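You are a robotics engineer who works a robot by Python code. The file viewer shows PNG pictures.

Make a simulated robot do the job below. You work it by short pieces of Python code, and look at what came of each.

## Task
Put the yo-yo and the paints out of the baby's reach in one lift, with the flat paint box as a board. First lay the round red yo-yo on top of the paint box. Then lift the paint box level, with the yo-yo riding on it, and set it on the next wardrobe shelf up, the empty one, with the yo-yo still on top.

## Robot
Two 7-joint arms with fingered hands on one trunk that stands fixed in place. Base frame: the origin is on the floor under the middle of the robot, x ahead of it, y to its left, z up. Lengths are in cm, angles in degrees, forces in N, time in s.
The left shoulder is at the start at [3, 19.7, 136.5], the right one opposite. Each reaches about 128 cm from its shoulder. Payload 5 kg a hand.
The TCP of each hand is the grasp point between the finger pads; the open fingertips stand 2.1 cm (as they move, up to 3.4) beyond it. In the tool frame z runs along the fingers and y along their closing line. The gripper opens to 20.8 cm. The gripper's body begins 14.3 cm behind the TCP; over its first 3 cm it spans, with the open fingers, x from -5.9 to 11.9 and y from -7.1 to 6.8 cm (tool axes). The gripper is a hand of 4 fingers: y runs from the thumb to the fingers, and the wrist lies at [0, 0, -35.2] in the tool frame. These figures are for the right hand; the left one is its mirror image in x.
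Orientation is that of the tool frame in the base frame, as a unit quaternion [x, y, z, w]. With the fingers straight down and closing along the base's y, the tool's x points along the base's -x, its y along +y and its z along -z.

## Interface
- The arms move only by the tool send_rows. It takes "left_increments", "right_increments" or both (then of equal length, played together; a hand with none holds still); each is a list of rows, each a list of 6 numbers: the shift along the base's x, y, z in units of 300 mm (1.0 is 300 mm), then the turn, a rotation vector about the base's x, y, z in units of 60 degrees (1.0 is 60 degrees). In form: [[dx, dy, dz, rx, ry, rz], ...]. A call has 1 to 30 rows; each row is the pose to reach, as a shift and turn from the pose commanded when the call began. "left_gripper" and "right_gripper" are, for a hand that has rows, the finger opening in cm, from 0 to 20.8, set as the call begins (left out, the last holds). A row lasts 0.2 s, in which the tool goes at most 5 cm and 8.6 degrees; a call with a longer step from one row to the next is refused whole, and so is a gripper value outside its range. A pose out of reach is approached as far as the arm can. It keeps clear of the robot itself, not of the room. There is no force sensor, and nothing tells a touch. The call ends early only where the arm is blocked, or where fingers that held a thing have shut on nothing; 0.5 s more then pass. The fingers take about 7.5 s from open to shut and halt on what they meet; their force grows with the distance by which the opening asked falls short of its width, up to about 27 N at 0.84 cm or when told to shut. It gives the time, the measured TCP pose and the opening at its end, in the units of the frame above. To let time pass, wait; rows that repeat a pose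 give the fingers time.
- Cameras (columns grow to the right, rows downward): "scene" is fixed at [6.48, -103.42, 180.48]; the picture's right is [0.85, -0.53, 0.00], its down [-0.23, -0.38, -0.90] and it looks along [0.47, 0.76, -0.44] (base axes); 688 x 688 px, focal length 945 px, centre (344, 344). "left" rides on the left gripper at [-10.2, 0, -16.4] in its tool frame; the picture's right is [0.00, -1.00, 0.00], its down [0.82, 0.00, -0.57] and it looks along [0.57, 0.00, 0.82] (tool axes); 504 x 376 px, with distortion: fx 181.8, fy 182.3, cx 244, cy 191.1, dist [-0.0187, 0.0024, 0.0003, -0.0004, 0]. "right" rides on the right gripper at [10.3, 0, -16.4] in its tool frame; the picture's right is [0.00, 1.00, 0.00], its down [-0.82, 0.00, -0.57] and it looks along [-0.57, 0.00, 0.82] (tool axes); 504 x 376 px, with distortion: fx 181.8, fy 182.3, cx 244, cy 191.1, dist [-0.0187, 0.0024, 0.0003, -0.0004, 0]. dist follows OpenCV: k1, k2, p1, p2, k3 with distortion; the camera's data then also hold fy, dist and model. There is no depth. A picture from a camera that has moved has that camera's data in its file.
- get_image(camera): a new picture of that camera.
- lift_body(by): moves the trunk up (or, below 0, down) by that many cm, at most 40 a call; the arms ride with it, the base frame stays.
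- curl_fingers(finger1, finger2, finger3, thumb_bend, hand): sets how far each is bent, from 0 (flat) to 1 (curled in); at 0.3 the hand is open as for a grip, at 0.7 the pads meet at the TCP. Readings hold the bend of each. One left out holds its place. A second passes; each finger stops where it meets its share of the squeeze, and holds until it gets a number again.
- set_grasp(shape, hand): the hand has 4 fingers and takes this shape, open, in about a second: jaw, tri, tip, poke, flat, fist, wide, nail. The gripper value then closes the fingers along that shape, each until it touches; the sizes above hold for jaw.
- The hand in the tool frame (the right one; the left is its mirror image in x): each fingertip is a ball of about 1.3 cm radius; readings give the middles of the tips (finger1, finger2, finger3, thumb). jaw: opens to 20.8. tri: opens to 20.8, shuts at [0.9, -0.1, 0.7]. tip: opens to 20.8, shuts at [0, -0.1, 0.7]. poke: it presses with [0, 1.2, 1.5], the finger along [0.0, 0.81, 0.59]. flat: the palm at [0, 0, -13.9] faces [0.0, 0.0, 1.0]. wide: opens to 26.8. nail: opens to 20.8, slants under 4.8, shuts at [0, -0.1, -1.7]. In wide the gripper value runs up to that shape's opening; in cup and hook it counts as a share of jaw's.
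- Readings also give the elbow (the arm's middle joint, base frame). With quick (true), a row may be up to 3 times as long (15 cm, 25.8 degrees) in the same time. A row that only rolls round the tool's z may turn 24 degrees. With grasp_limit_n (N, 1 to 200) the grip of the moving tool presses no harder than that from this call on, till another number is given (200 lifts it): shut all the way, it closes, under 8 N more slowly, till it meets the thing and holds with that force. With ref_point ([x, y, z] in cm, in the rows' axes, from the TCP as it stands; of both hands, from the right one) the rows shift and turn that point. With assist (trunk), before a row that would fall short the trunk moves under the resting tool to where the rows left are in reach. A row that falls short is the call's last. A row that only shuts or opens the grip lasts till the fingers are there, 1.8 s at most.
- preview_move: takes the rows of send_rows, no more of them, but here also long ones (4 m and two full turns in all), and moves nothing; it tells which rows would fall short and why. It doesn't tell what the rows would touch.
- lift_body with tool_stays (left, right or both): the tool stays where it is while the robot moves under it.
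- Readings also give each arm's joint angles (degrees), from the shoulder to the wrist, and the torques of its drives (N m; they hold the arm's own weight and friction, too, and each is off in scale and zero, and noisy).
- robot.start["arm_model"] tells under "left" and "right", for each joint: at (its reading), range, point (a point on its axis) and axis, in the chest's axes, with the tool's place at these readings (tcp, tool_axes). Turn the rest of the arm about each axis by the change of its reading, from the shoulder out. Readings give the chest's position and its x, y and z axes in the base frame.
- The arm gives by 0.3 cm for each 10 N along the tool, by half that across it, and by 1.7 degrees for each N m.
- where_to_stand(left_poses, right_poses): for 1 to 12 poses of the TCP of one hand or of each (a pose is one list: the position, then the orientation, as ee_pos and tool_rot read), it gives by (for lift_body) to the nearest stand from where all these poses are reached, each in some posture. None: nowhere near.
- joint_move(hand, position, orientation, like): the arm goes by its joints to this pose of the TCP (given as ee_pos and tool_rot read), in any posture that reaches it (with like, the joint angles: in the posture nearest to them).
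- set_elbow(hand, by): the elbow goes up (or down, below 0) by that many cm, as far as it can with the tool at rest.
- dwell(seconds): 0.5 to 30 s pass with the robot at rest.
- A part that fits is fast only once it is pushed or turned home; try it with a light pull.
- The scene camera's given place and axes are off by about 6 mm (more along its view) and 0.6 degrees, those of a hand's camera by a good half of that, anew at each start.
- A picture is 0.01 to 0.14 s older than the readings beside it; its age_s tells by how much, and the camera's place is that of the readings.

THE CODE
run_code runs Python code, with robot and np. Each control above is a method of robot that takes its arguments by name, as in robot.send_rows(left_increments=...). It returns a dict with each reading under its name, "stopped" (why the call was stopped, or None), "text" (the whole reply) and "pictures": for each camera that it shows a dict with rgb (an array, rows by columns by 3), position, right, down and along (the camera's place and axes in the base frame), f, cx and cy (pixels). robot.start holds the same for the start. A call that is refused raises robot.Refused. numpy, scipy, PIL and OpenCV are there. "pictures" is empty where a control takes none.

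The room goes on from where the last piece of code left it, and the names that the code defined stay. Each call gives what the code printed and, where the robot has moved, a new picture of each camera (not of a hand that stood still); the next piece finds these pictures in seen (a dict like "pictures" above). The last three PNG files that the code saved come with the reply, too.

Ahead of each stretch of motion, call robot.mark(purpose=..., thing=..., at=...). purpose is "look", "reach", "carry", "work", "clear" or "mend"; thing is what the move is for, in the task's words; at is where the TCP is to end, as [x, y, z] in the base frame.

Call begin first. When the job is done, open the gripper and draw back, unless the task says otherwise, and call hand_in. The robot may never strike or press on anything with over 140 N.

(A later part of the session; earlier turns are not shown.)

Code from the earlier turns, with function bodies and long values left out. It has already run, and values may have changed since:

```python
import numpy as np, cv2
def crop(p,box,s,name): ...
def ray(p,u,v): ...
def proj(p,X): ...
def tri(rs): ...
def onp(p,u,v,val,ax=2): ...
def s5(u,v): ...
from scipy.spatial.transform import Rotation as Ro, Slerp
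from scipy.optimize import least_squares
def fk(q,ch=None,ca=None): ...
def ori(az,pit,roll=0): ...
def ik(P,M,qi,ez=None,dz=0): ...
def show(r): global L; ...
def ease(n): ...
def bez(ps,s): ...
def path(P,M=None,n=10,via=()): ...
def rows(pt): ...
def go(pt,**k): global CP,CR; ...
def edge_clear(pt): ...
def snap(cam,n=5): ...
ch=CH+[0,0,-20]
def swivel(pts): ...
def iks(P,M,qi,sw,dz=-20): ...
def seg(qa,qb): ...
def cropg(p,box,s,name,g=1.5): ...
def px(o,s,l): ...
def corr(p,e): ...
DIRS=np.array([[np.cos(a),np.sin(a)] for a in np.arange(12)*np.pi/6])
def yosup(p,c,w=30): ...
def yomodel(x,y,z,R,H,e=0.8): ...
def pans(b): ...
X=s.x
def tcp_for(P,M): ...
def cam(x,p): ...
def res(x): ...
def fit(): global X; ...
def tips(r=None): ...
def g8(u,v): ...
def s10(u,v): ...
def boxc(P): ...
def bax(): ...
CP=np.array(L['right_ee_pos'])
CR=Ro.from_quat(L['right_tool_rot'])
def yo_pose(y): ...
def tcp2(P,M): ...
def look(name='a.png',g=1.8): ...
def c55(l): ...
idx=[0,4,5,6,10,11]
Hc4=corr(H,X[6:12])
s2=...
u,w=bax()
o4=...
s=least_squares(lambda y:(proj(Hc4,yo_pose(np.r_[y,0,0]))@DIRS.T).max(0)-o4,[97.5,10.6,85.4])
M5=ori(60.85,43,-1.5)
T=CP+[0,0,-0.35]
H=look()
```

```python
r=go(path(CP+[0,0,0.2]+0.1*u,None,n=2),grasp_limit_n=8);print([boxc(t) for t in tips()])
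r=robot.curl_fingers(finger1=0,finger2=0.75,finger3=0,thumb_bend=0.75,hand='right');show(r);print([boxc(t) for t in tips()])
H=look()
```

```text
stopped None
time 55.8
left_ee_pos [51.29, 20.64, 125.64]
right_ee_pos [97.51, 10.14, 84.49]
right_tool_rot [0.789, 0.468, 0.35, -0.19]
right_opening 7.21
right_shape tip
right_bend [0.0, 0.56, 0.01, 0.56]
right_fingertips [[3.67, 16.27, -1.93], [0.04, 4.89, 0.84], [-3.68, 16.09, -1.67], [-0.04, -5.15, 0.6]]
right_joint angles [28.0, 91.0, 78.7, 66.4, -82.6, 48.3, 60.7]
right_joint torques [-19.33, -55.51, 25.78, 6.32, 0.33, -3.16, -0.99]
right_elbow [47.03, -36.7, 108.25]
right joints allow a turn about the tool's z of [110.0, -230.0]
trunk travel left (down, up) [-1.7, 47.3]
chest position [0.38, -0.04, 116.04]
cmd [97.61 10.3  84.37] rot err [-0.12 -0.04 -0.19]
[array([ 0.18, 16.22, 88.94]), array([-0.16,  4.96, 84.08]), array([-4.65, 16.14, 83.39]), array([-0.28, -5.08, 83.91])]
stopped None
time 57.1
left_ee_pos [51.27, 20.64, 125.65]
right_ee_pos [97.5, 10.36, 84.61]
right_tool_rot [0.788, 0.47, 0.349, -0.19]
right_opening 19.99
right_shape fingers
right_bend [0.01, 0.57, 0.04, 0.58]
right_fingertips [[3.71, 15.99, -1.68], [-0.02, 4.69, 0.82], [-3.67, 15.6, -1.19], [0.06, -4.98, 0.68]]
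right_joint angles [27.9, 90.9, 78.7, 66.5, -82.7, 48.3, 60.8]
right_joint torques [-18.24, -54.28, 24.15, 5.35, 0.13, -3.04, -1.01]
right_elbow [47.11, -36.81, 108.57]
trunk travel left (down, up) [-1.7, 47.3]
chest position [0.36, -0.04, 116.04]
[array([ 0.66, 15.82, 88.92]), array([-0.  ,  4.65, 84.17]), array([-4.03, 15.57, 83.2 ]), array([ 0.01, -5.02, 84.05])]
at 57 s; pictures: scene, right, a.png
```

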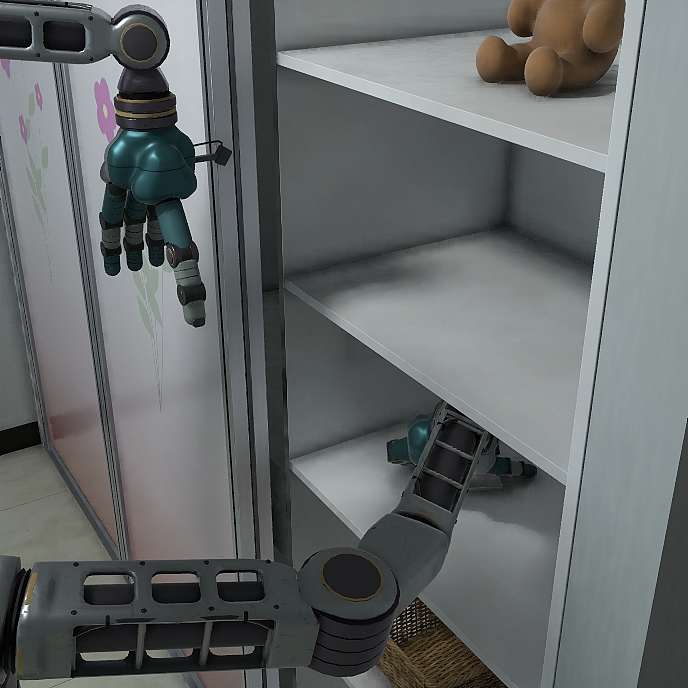

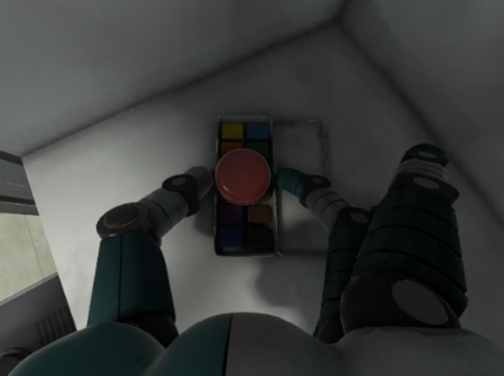

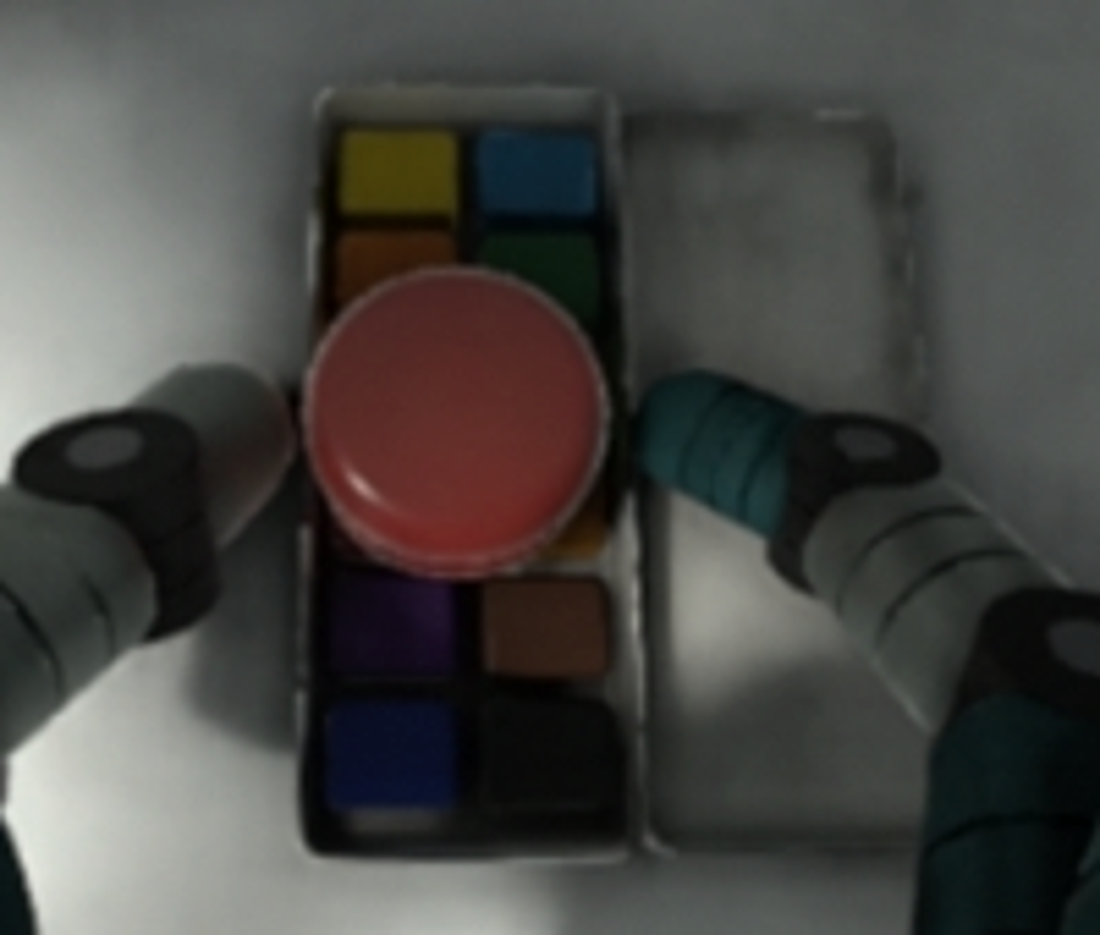

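```python
r=robot.dwell(seconds=1.0);show(r);print([boxc(t) for t in tips()])
H=look()
cropg(H,(190,150,300,210),10,'b.png',2.4)
```

```text
stopped None
time 58.1
left_ee_pos [51.27, 20.64, 125.65]
right_ee_pos [97.5, 10.36, 84.62]
right_tool_rot [0.788, 0.471, 0.35, -0.19]
right_opening 19.88
right_shape fingers
right_bend [0.02, 0.57, 0.04, 0.58]
right_fingertips [[3.69, 15.86, -1.5], [-0.02, 4.69, 0.82], [-3.66, 15.49, -1.12], [0.06, -4.98, 0.68]]
right_joint angles [28.0, 90.8, 78.6, 66.6, -82.8, 48.2, 60.9]
right_joint torques [-17.78, -53.28, 24.77, 5.05, 0.17, -2.89, -0.92]
right_elbow [47.11, -36.81, 108.57]
trunk travel left (down, up) [-1.7, 47.3]
chest position [0.36, -0.04, 116.04]
[array([ 0.79, 15.69, 88.82]), array([ 0.  ,  4.65, 84.19]), array([-3.95, 15.46, 83.18]), array([ 0.  , -5.02, 84.05])]
at 58 s; pictures: scene, a.png, b.png
```

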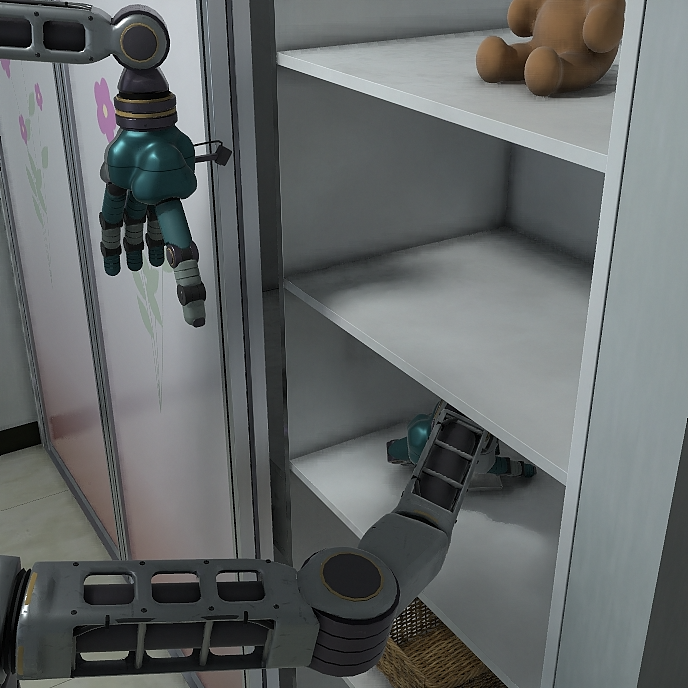

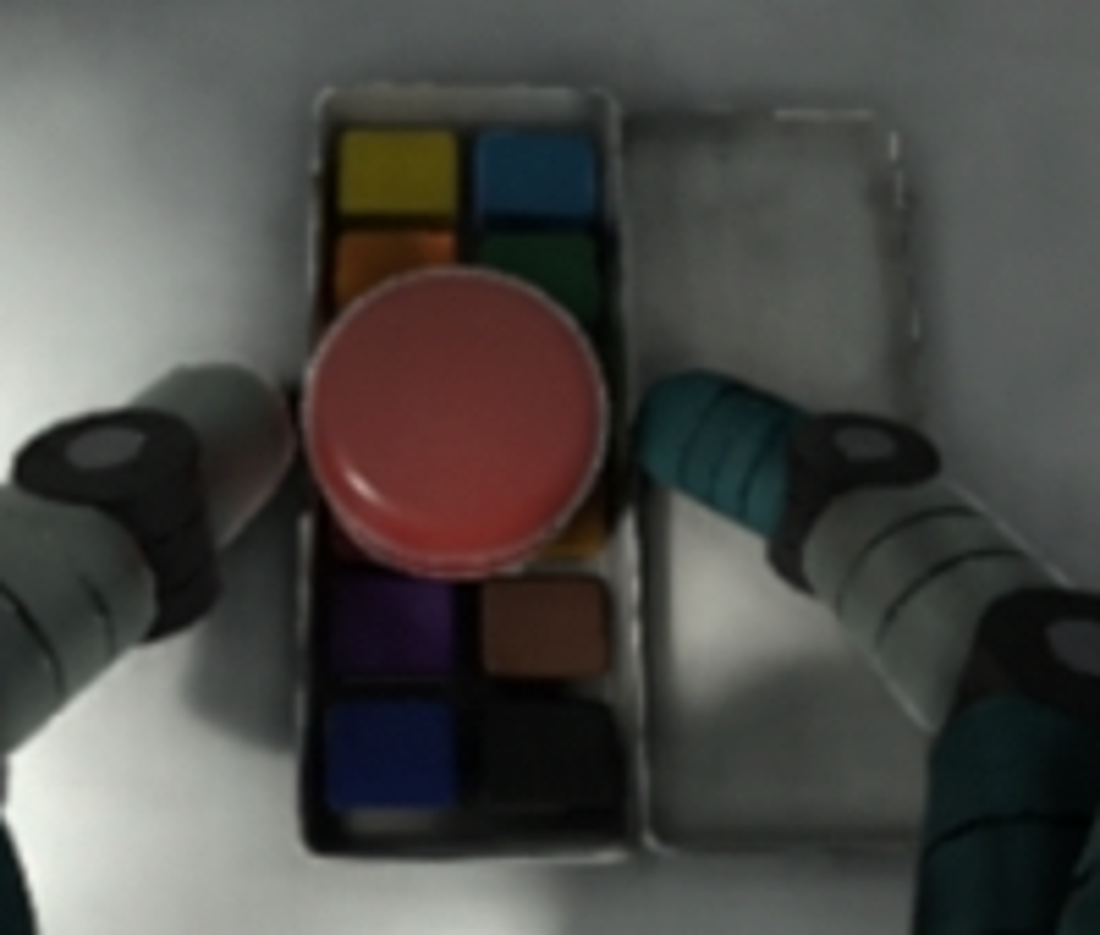

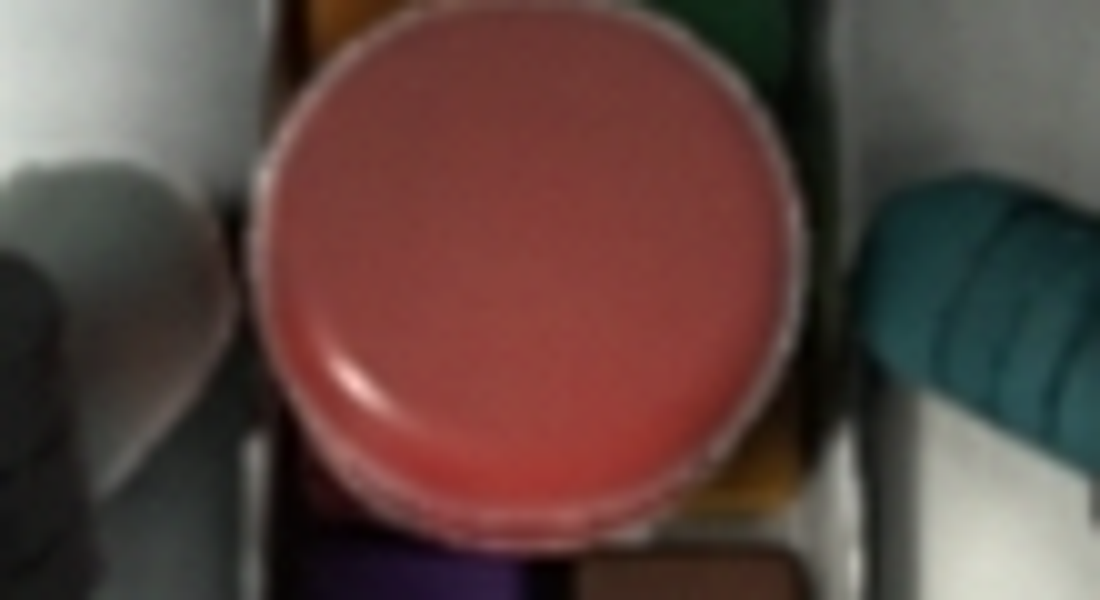

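```python
B0=H
robot.mark(purpose='carry',thing='paint box with the yo-yo on it',at=[88,0,121.4])
r=go(path(CP+[0,0,1.5],None,n=6));print([boxc(t) for t in tips()])
H=look()
cropg(snap('scene'),(370,380,560,520),5.5,'b.png',1.8)
```

```text
stopped None
time 59.7
left_ee_pos [51.29, 20.65, 125.64]
right_ee_pos [97.39, 10.34, 85.89]
right_tool_rot [0.789, 0.469, 0.349, -0.19]
right_opening 18.53
right_shape fingers
right_bend [0.1, 0.57, 0.13, 0.58]
right_fingertips [[3.71, 14.65, -0.52], [-0.02, 4.69, 0.82], [-3.7, 14.22, -0.21], [0.06, -4.98, 0.68]]
right_joint angles [27.7, 89.8, 78.7, 66.9, -82.0, 48.7, 61.4]
right_joint torques [-19.3, -57.44, 28.15, 5.47, 0.62, -3.92, -1.05]
right_elbow [47.41, -36.66, 109.26]
right joints allow a turn about the tool's z of [110.0, -230.0]
trunk travel left (down, up) [-1.7, 47.3]
chest position [0.4, -0.04, 116.04]
cmd [97.61 10.3  85.87] rot err [-0.21  0.03 -0.08]
[array([ 1.41, 14.43, 89.35]), array([-0.09,  4.56, 85.44]), array([-3.44, 14.12, 83.73]), array([-0.05, -5.11, 85.33])]
at 60 s; pictures: scene, right, a.png, b.png
```

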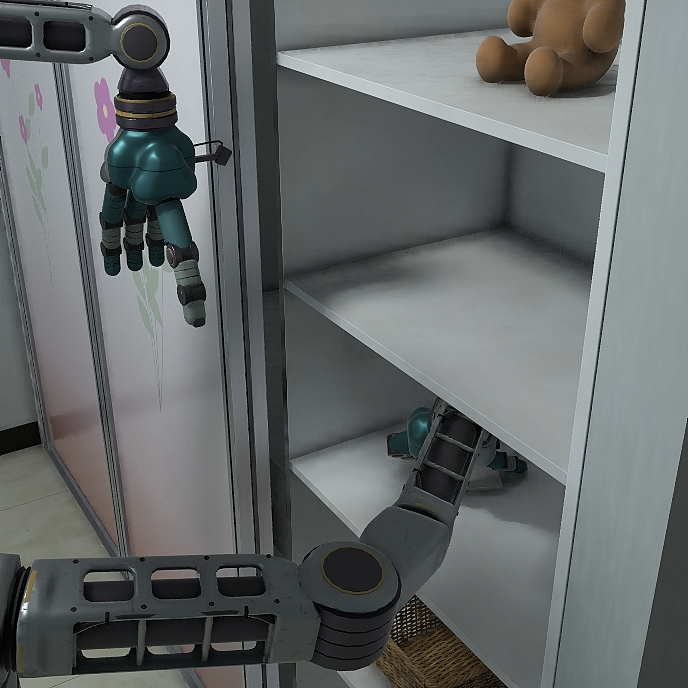

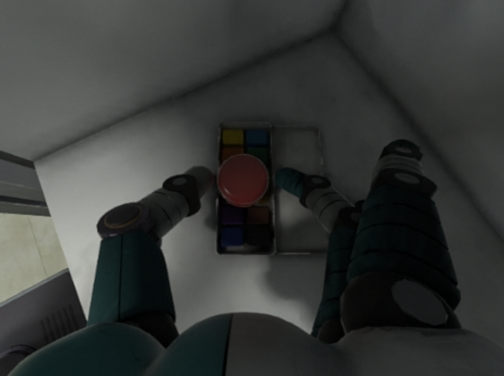

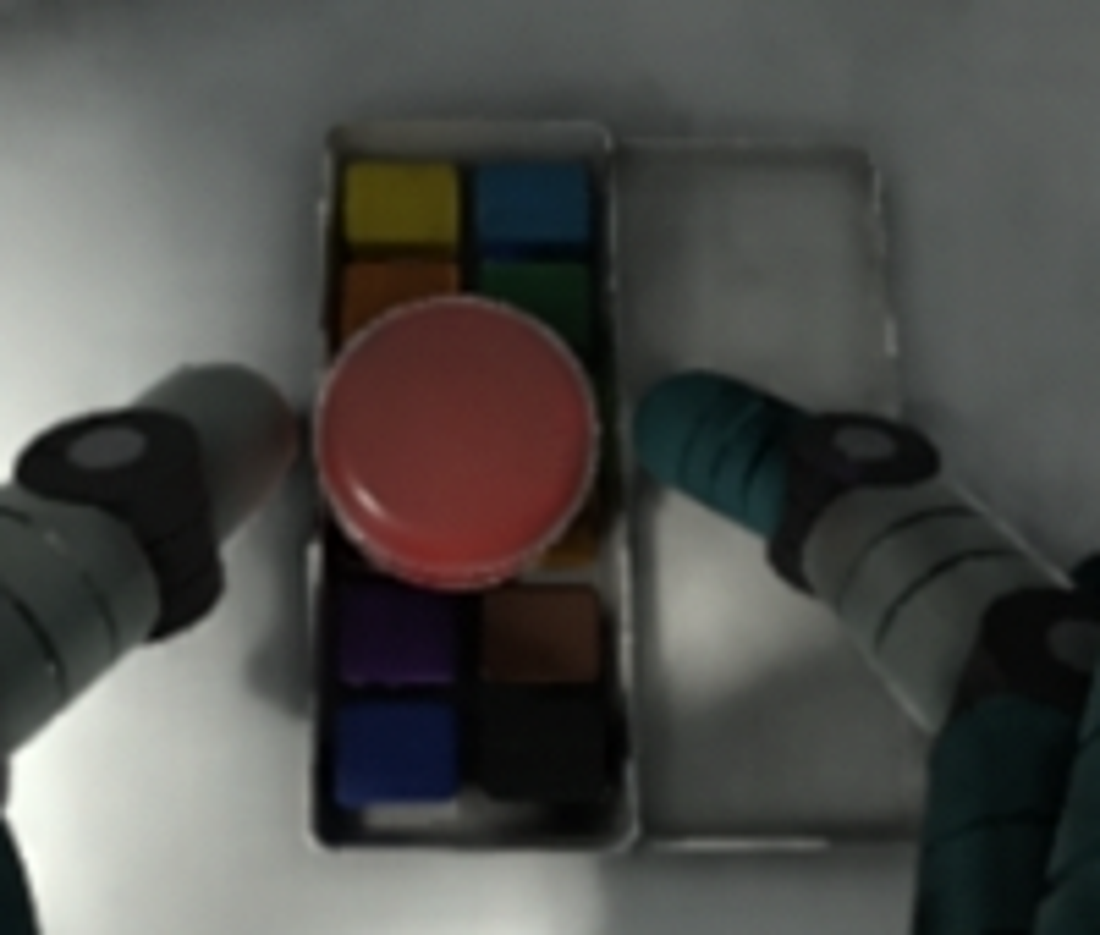

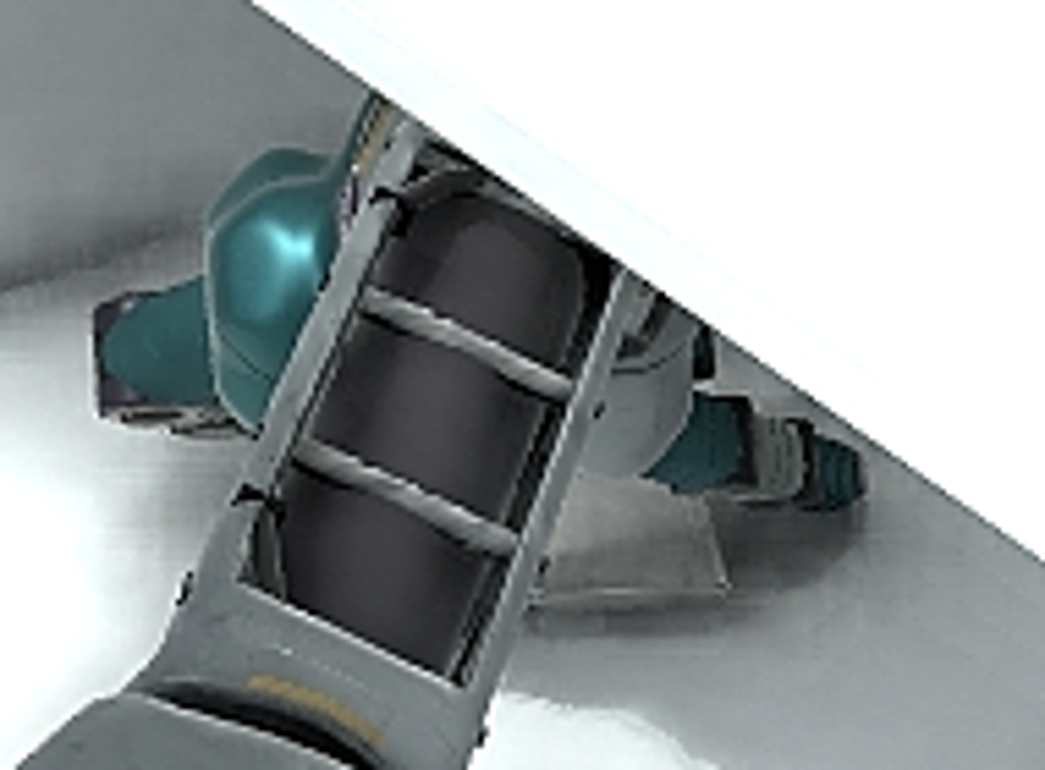

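```python
M6=ori(60.85,47,-0.1)
T=np.r_[CP[:2]+0.05*u[:2],84.47]
robot.mark(purpose='mend',thing='paint box',at=[float(v) for v in T])
r=go(path(np.r_[T[:2],85.7],ori(60.85,46,-0.8),n=4),right_gripper=7.8)
if r['right_shape']=='tip' and max(r['right_bend'][0],r['right_bend'][2])<0.05 and r['right_opening']<10:
    r=go(path(T,M6,n=6))
print([boxc(t) for t in tips()]);H=look()
```

```text
stopped None
time 61.0
left_ee_pos [51.29, 20.64, 125.64]
right_ee_pos [97.59, 10.29, 85.82]
right_tool_rot [0.797, 0.472, 0.328, -0.185]
right_opening 7.82
right_shape tip
right_bend [0.02, 0.55, 0.0, 0.55]
right_fingertips [[3.63, 15.75, -1.36], [0.01, 5.21, 0.77], [-3.66, 16.35, -1.85], [-0.03, -5.39, 0.63]]
right_joint angles [25.7, 89.0, 78.0, 64.6, -81.3, 51.2, 61.8]
right_joint torques [-18.88, -58.77, 26.96, 5.42, 0.44, -3.75, -0.95]
right_elbow [47.93, -35.74, 110.58]
right joints allow a turn about the tool's z of [110.0, -230.0]
trunk travel left (down, up) [-1.7, 47.3]
chest position [0.41, -0.04, 116.04]
cmd [97.63 10.35 85.7 ] rot err [ 0.19 -0.16  0.08]
stopped None
time 62.7
left_ee_pos [51.27, 20.66, 125.64]
right_ee_pos [97.61, 10.31, 84.56]
right_tool_rot [0.8, 0.474, 0.32, -0.182]
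right_opening 7.81
right_shape tip
right_bend [0.01, 0.55, 0.0, 0.55]
right_fingertips [[3.69, 16.11, -1.66], [-0.03, 5.11, 0.8], [-3.66, 16.35, -1.85], [-0.03, -5.39, 0.63]]
right_joint angles [25.2, 90.0, 78.2, 63.2, -81.9, 52.1, 61.4]
right_joint torques [-18.19, -57.66, 25.61, 5.04, 0.29, -3.08, -0.82]
right_elbow [48.16, -34.76, 110.02]
right joints allow a turn about the tool's z of [110.0, -230.0]
trunk travel left (down, up) [-1.7, 47.3]
chest position [0.35, 0.01, 116.3]
cmd [97.63 10.35 84.47] rot err [-0.12 -0.61  0.17]
[array([ 0.94, 16.13, 88.49]), array([-0.05,  5.18, 84.02]), array([-4.55, 16.41, 83.6 ]), array([-0.12, -5.32, 84.01])]
at 63 s; pictures: scene, right, a.png
```

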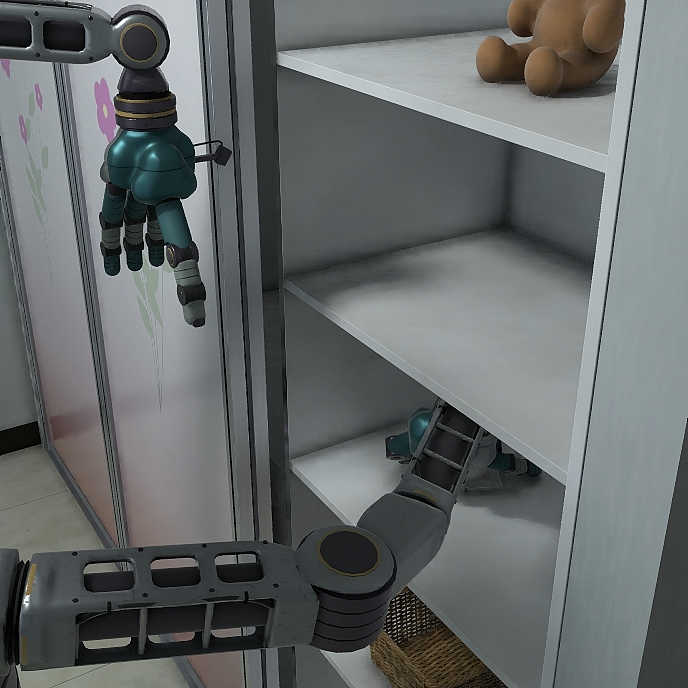

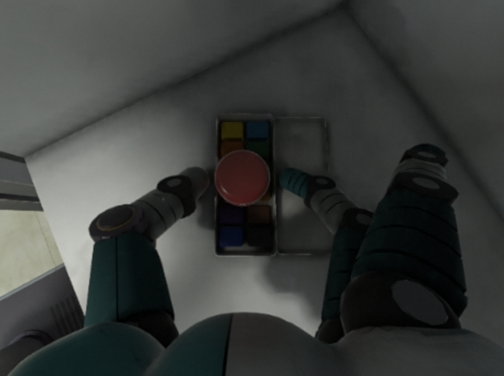

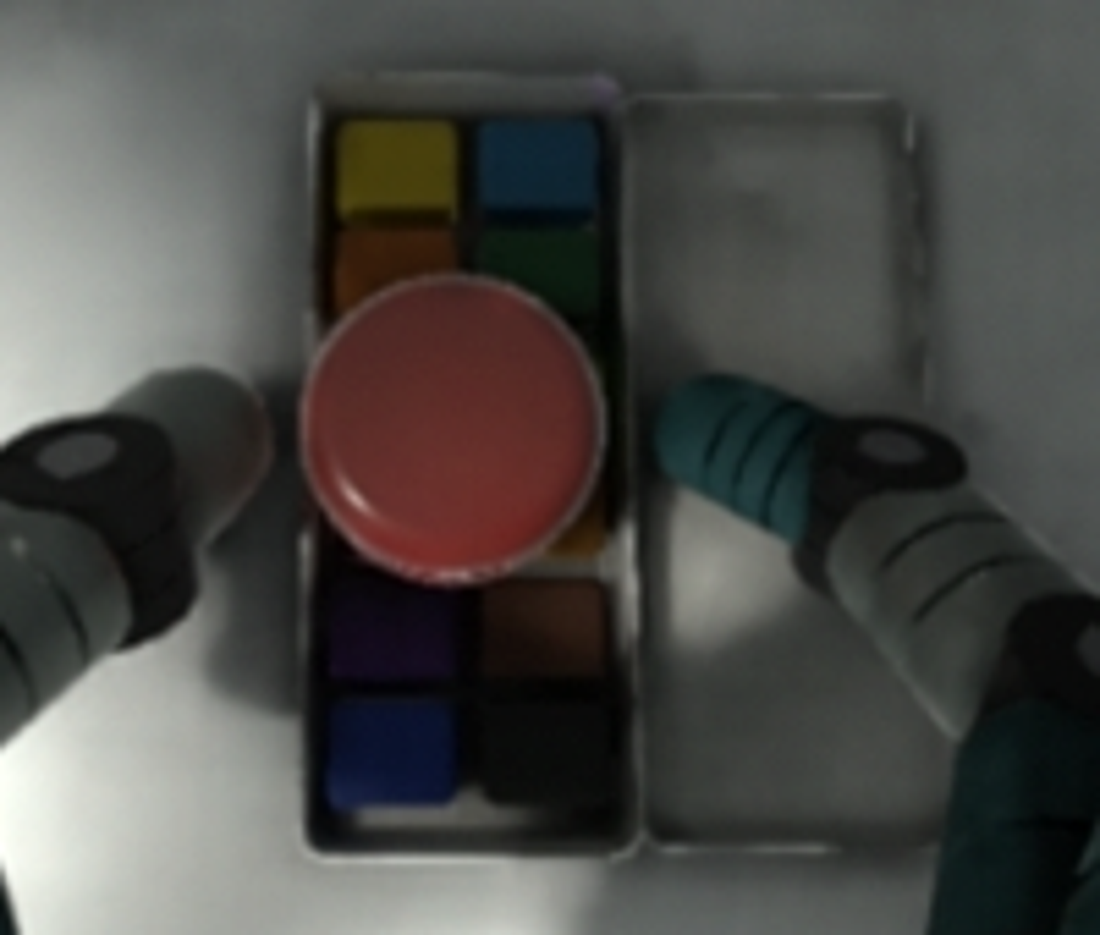

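```python
M7=ori(60.85,46,-2.0)
r=go(path(np.r_[CP[:2],84.66],M7,n=3));print([boxc(t) for t in tips()])
r=go([(CP,CR)],right_gripper=5.3,grasp_limit_n=8);print([boxc(t) for t in tips()])
H=look()
cropg(H,(190,150,300,210),10,'b.png',2.4)
```

```text
stopped None
time 63.6
left_ee_pos [51.29, 20.65, 125.64]
right_ee_pos [97.49, 10.41, 84.61]
right_tool_rot [0.795, 0.475, 0.333, -0.176]
right_opening 7.83
right_shape tip
right_bend [0.01, 0.55, 0.0, 0.55]
right_fingertips [[3.69, 16.11, -1.66], [0.0, 5.32, 0.94], [-3.66, 16.35, -1.85], [-0.03, -5.39, 0.63]]
right_joint angles [26.2, 89.6, 77.6, 65.5, -83.2, 50.2, 62.4]
right_joint torques [-19.84, -57.91, 27.86, 5.14, 0.53, -3.79, -1.04]
right_elbow [47.81, -35.86, 109.96]
right joints allow a turn about the tool's z of [110.0, -230.0]
trunk travel left (down, up) [-1.7, 47.3]
chest position [0.37, -0.0, 116.29]
cmd [97.63 10.35 84.66] rot err [ 0.15 -0.19  0.02]
[array([ 0.86, 15.88, 88.96]), array([ 0.1 ,  5.25, 84.13]), array([-4.54, 16.26, 83.98]), array([-0.07, -5.46, 83.94])]
stopped None
time 64.7
left_ee_pos [51.27, 20.64, 125.65]
right_ee_pos [97.48, 10.31, 84.88]
right_tool_rot [0.796, 0.475, 0.333, -0.175]
right_opening 6.09
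right_shape tip
right_bend [0.09, 0.59, 0.1, 0.58]
right_fingertips [[3.76, 14.97, -0.78], [-0.01, 4.11, 0.69], [-3.74, 14.48, -0.43], [0.01, -4.54, 0.54]]
right_joint angles [26.2, 89.6, 77.7, 65.5, -83.2, 50.2, 62.3]
right_joint torques [-18.54, -54.72, 24.66, 5.17, 0.59, -2.63, -0.81]
right_elbow [47.5, -35.62, 109.98]
right joints allow a turn about the tool's z of [110.0, -230.0]
trunk travel left (down, up) [-1.7, 47.3]
chest position [0.36, -0.0, 116.3]
cmd [97.63 10.35 84.66] rot err [ 0.04 -0.21 -0.07]
[array([ 1.42, 14.8 , 88.62]), array([-0.17,  4.08, 84.53]), array([-3.72, 14.48, 83.13]), array([-0.19, -4.57, 84.33])]
at 65 s; pictures: scene, right, a.png, b.png
```

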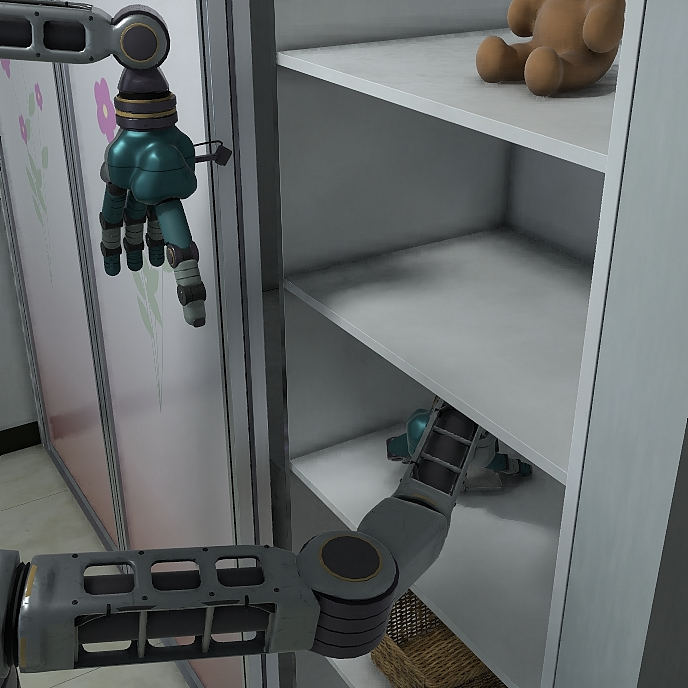

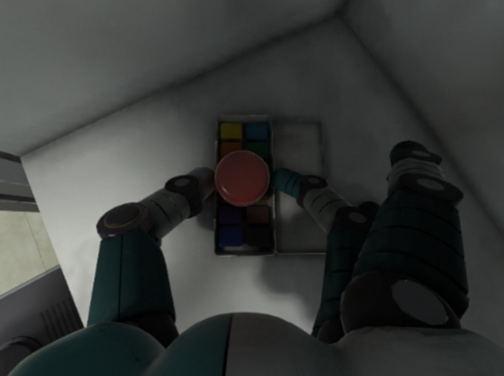

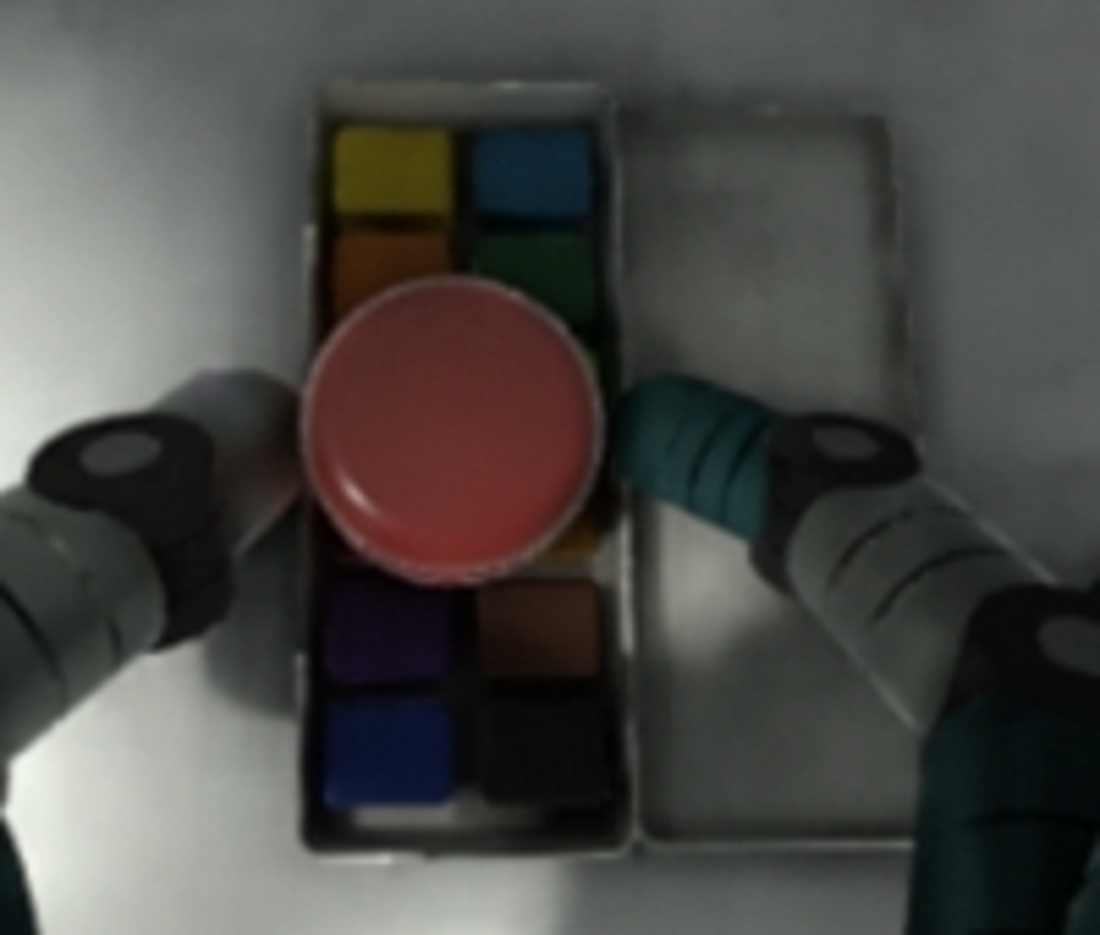

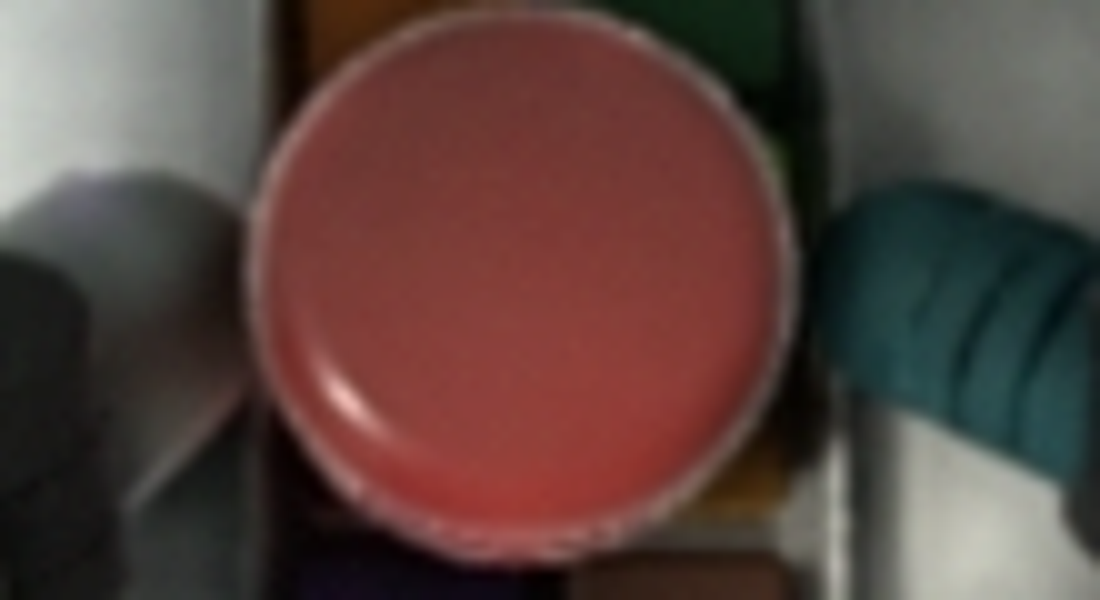

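```python
qc=np.array(L['right_joint angles']);print(swivel(fk(qc,ch)[2]))
M8=ori(0,46,-2.0)
def chain(q,poses,n=8):
    for P,M in poses:
        p0,T0,_=fk(q,ch);sl=Slerp([0,1],Ro.from_matrix([T0,M]))
        for s in np.arange(1,n+1)/n:
            q,c=ik(p0+(np.array(P)-p0)*s,sl(s).as_matrix(),q,dz=-20)
        pts=fk(q,ch)[2];print(P,q,round(c,3),'el',pts[3],'wr',pts[5],round(swivel(pts)))
    return q
for roll in(90,-90):
    print(roll)
    chain(qc,[([77.3,-8,84.7],M8),([70,-8,90],M8),([62,-10,84],ori(0,0,roll)),([72,-10,82.8],ori(0,0,roll)),([59,-10,84.5],ori(0,0,roll)),([59,-10,121.5],ori(0,0,roll)),([72,-10,119.8],ori(0,0,roll)),([78,-10,117],ori(0,0,roll))])
Hc5=corr(H,X[6:12])
print(onp(Hc5,21,157,82.3),onp(Hc5,45,300,82.3))
```

```text
99.28804256753644
90
[77.3, -8, 84.7] [  45.4    87.17   74.56  122.68 -143.56   86.84  166.44] 0.0 el [ 39.54 -49.32 106.84] wr [ 52.84  -7.12 110.01] 99
[70, -8, 90] [  46.22   84.29   79.17  133.5  -138.59   95.36  170.79] 0.0 el [ 39.04 -50.59 109.29] wr [ 45.54  -7.12 115.31] 99
[62, -10, 84] [ 121.49  118.     53.31  134.61 -146.45    1.96  172.  ] 102.897 el [-15.49 -45.73  80.53] wr [ 26.01 -30.05  80.86] 129
[72, -10, 82.8] [ 100.49  118.     65.25  119.7  -137.22    0.15  172.  ] 124.059 el [ -0.7  -50.3   79.58] wr [ 39.82 -32.25  79.3 ] 126
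[59, -10, 84.5] [ 91.27 117.2   35.76 140.63 -61.05 -66.97  76.46] 0.0 el [  4.6  -49.59  78.85] wr [ 23.79 -10.    84.51] 138
[59, -10, 121.5] [  30.    118.    101.28  147.    -26.32 -115.     35.91] 43.321 el [ 42.03 -28.79  89.92] wr [ 31.26  -0.74 122.57] 137
[72, -10, 119.8] [ 49.94 101.59  94.79 145.99  -3.73 -95.15  57.65] 0.0 el [ 36.48 -47.62  96.31] wr [ 36.79 -10.   119.81] 122
[78, -10, 117] [ 51.38 102.86  91.99 138.27  -6.43 -86.05  59.06] 0.0 el [ 35.48 -47.78  94.92] wr [ 42.79 -10.   117.01] 122
-90
[77.3, -8, 84.7] [  45.4    87.17   74.56  122.68 -143.56   86.84  166.44] 0.0 el [ 39.54 -49.32 106.84] wr [ 52.84  -7.12 110.01] 99
[70, -8, 90] [  46.22   84.29   79.17  133.5  -138.59   95.36  170.79] 0.0 el [ 39.04 -50.59 109.29] wr [ 45.54  -7.12 115.31] 99
[62, -10, 84] [ -12.43   73.69   -6.15  140.12 -164.    115.    172.  ] 11.756 el [ 49.1  -13.74 128.45] wr [29.28 -7.75 89.22] 19
[72, -10, 82.8] [ -12.32   77.44   -8.25  126.8  -164.    111.94  172.  ] 3.841 el [ 49.65 -12.8  125.51] wr [36.85 -6.37 83.52] 16
[59, -10, 84.5] [ -12.65   72.01   -5.63  144.24 -164.    115.    172.  ] 19.045 el [ 48.77 -14.07 129.79] wr [27.27 -8.32 91.42] 20
[59, -10, 121.5] [ -99.55   38.65  -68.88  147.   -131.76   51.09  172.  ] 39.671 el [  1.79  -2.7  161.3 ] wr [ 29.54  -0.1  126.78] -20
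[72, -10, 119.8] [ -49.89   27.62  -36.27  146.   -163.2    74.77  172.  ] 0.0 el [ 21.21 -17.03 160.74] wr [ 36.79 -10.   119.8 ] 3
[78, -10, 117] [ -40.69   33.54  -29.82  138.09 -164.     74.28  172.  ] 0.11 el [ 26.79 -16.04 157.94] wr [ 42.76  -9.33 117.1 ] 3
[75.54 26.7  82.3 ] [72.58  9.88 82.3 ]
at 65 s; pictures: none, as the robot has not moved
```

```python
AZ=8
M8=ori(AZ,46,-2.0)
qa=chain(qc,[([77.0,-11,84.7],M8),([72,-12,90],M8)])
MG=ori(AZ,0,90);print(MG)
for P in([71.5,-13,82.8],[58,-15,84.5]):
    for sw in(50,70,90,110):
        q,c=iks(np.array(P),MG,np.array([70,90,45,130,-20,-67,60.]),sw);print(P,sw,q,round(c,3),fk(q,ch)[2][3])
print(robot.where_to_stand(right_poses=[P+list(Ro.from_matrix(MG).as_quat()) for P in([71.5,-13,82.8],[58,-15,84.5])]))
```

```text
[77.0, -11, 84.7] [  52.83   84.45   75.65  124.69 -140.63   76.89  156.8 ] 0.0 el [ 35.15 -54.22 107.55] wr [ 52.65 -13.53 110.01] 98
[72, -12, 90] [  55.19   80.51   80.83  132.65 -135.32   81.63  158.83] 0.0 el [ 33.49 -56.31 110.67] wr [ 47.65 -14.53 115.31] 97
[[ 0.14  0.    0.99]
 [-0.99 -0.    0.14]
 [ 0.   -1.    0.  ]]
[71.5, -13, 82.8] 50 [ 36.36  74.93  16.86 128.92 -36.72 -95.68 133.31] 0.0 [ 41.8  -47.92 115.05]
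[71.5, -13, 82.8] 70 [ 52.62  81.9   30.09 128.92 -44.03 -83.58 119.18] 0.0 [ 33.78 -55.2  106.64]
[71.5, -13, 82.8] 90 [ 66.78  92.03  40.79 128.92 -48.4  -70.09 105.99] 0.0 [ 24.39 -58.08  97.08]
[71.5, -13, 82.8] 110 [ 79.2  104.33  48.95 128.92 -49.54 -56.    92.33] 0.0 [ 14.74 -56.2   87.51]
[58, -15, 84.5] 50 [  43.81   77.54    9.84  142.76  -50.37 -106.74  123.51] 0.0 [ 37.87 -52.24 111.05]
[58, -15, 84.5] 70 [ 61.68  82.46  21.16 142.77 -56.83 -91.03 111.86] 0.0 [ 27.11 -59.39 104.31]
[58, -15, 84.5] 90 [ 78.15  90.45  30.37 142.77 -60.17 -74.4  101.65] 0.0 [ 14.95 -61.78  96.64]
[58, -15, 84.5] 110 [ 93.39 100.64  37.06 142.77 -60.47 -57.44  91.14] 0.0 [  2.84 -59.1   88.97]
{'stopped': None, 'text': 'by: 0.0', 'by': 0.0, 'pictures': {}}
at 65 s; pictures: scene
```

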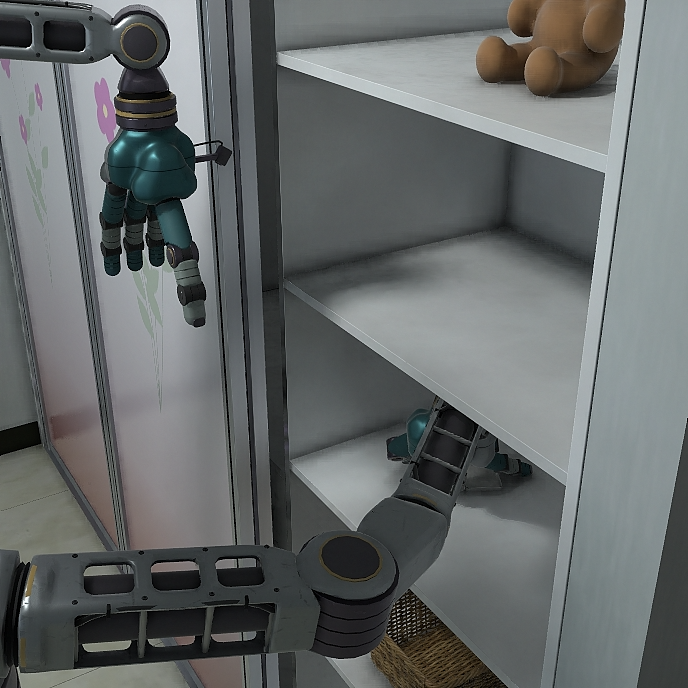

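```python
D0=H
END=np.array([77.4,-11,CP[2]])
robot.mark(purpose='work',thing='paint box with the yo-yo on it',at=[float(v) for v in END])
print(robot.preview_move(right_increments=rows(path(END,M8,n=30)))['text'])
f=0.27
r=go(path(CP+(END-CP)*f,ori(60.85+(AZ-60.85)*f,46,-2),n=12))
H=look()
```

```text
every row is in reach
right fingertips at the last pose, as now bent (base frame): [[81.5, -25.4, 88.4], [78.4, -15.0, 84.3], [76.4, -25.8, 82.9], [77.0, -6.5, 84.1]]
stopped None
time 67.6
left_ee_pos [51.27, 20.64, 125.65]
right_ee_pos [92.23, 4.75, 85.12]
right_tool_rot [0.847, 0.374, 0.355, -0.129]
right_opening 5.43
right_shape tip
right_bend [0.04, 0.6, 0.05, 0.6]
right_fingertips [[3.72, 15.59, -1.16], [-0.05, 3.79, 0.83], [-3.74, 15.52, -1.23], [-0.04, -4.28, 0.48]]
right_joint angles [36.1, 81.8, 71.2, 89.2, -102.9, 43.4, 99.0]
right_joint torques [-12.43, -47.38, 23.51, 0.92, -0.55, -0.71, -0.71]
right_elbow [43.92, -44.72, 113.25]
right joints allow a turn about the tool's z of [90.0, -270.0]
trunk travel left (down, up) [-1.7, 47.3]
chest position [0.29, 0.09, 116.29]
cmd [92.17  4.58 84.66] rot err [-0.25 -0.72 -0.02]
at 68 s; pictures: scene, right, a.png
```

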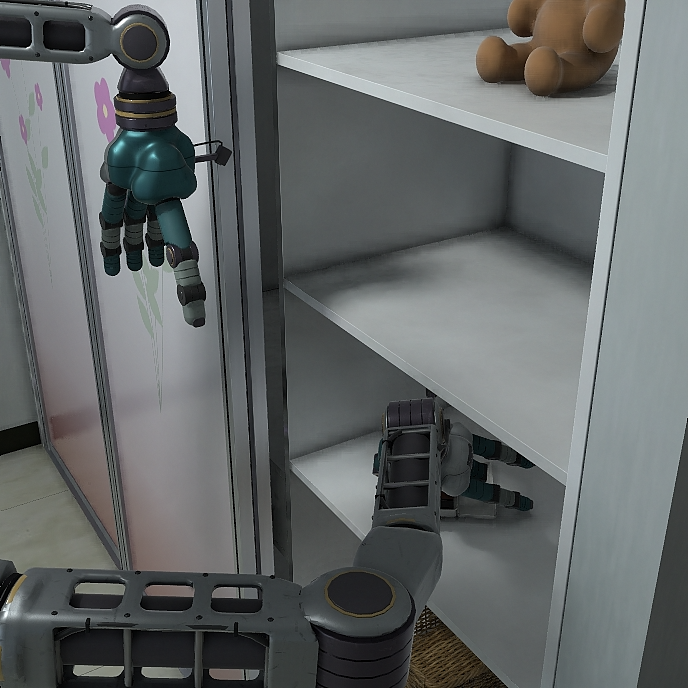

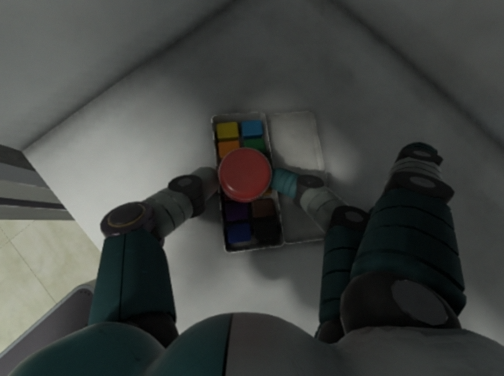

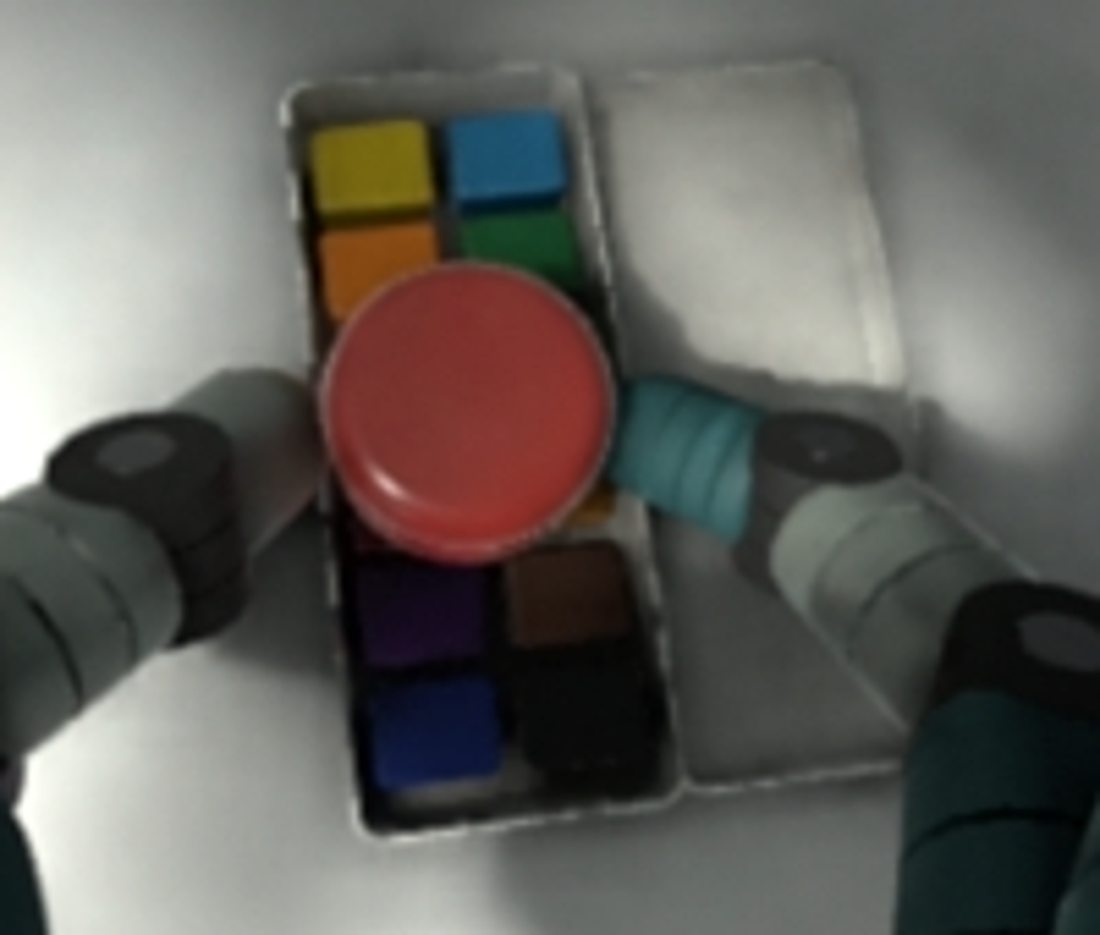

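```python
END=np.array([77.4,-13,CP[2]])
pt=path(CP+(END-CP)*0.45,ori(26,46,-2),n=14)
t=robot.preview_move(right_increments=rows(pt))['text'];print(t)
if 'every row' in t:
    r=go(pt);H=look()
```

```text
every row is in reach
right fingertips at the last pose, as now bent (base frame): [[93.8, -16.3, 88.7], [87.6, -6.5, 84.2], [89.1, -18.8, 83.5], [83.9, 0.6, 84.2]]
stopped None
time 70.8
left_ee_pos [51.26, 20.61, 125.66]
right_ee_pos [85.37, -3.19, 85.26]
right_tool_rot [0.899, 0.217, 0.374, -0.065]
right_opening 5.15
right_shape tip
right_bend [0.03, 0.6, 0.02, 0.6]
right_fingertips [[3.68, 15.75, -1.28], [-0.05, 3.79, 0.83], [-3.7, 15.95, -1.54], [-0.03, -4.11, 0.61]]
right_joint angles [44.9, 79.1, 71.6, 109.8, -128.6, 55.5, 138.7]
right_joint torques [-11.21, -40.67, 22.76, 1.06, -1.02, 0.01, -0.79]
right_elbow [39.49, -50.78, 113.06]
right joints allow a turn about the tool's z of [60.0, -360.0]
trunk travel left (down, up) [-1.7, 47.3]
chest position [0.25, 0.07, 116.29]
cmd [85.52 -3.33 84.66] rot err [-0.29 -0.78  0.1 ]
at 71 s; pictures: scene, right, a.png
```

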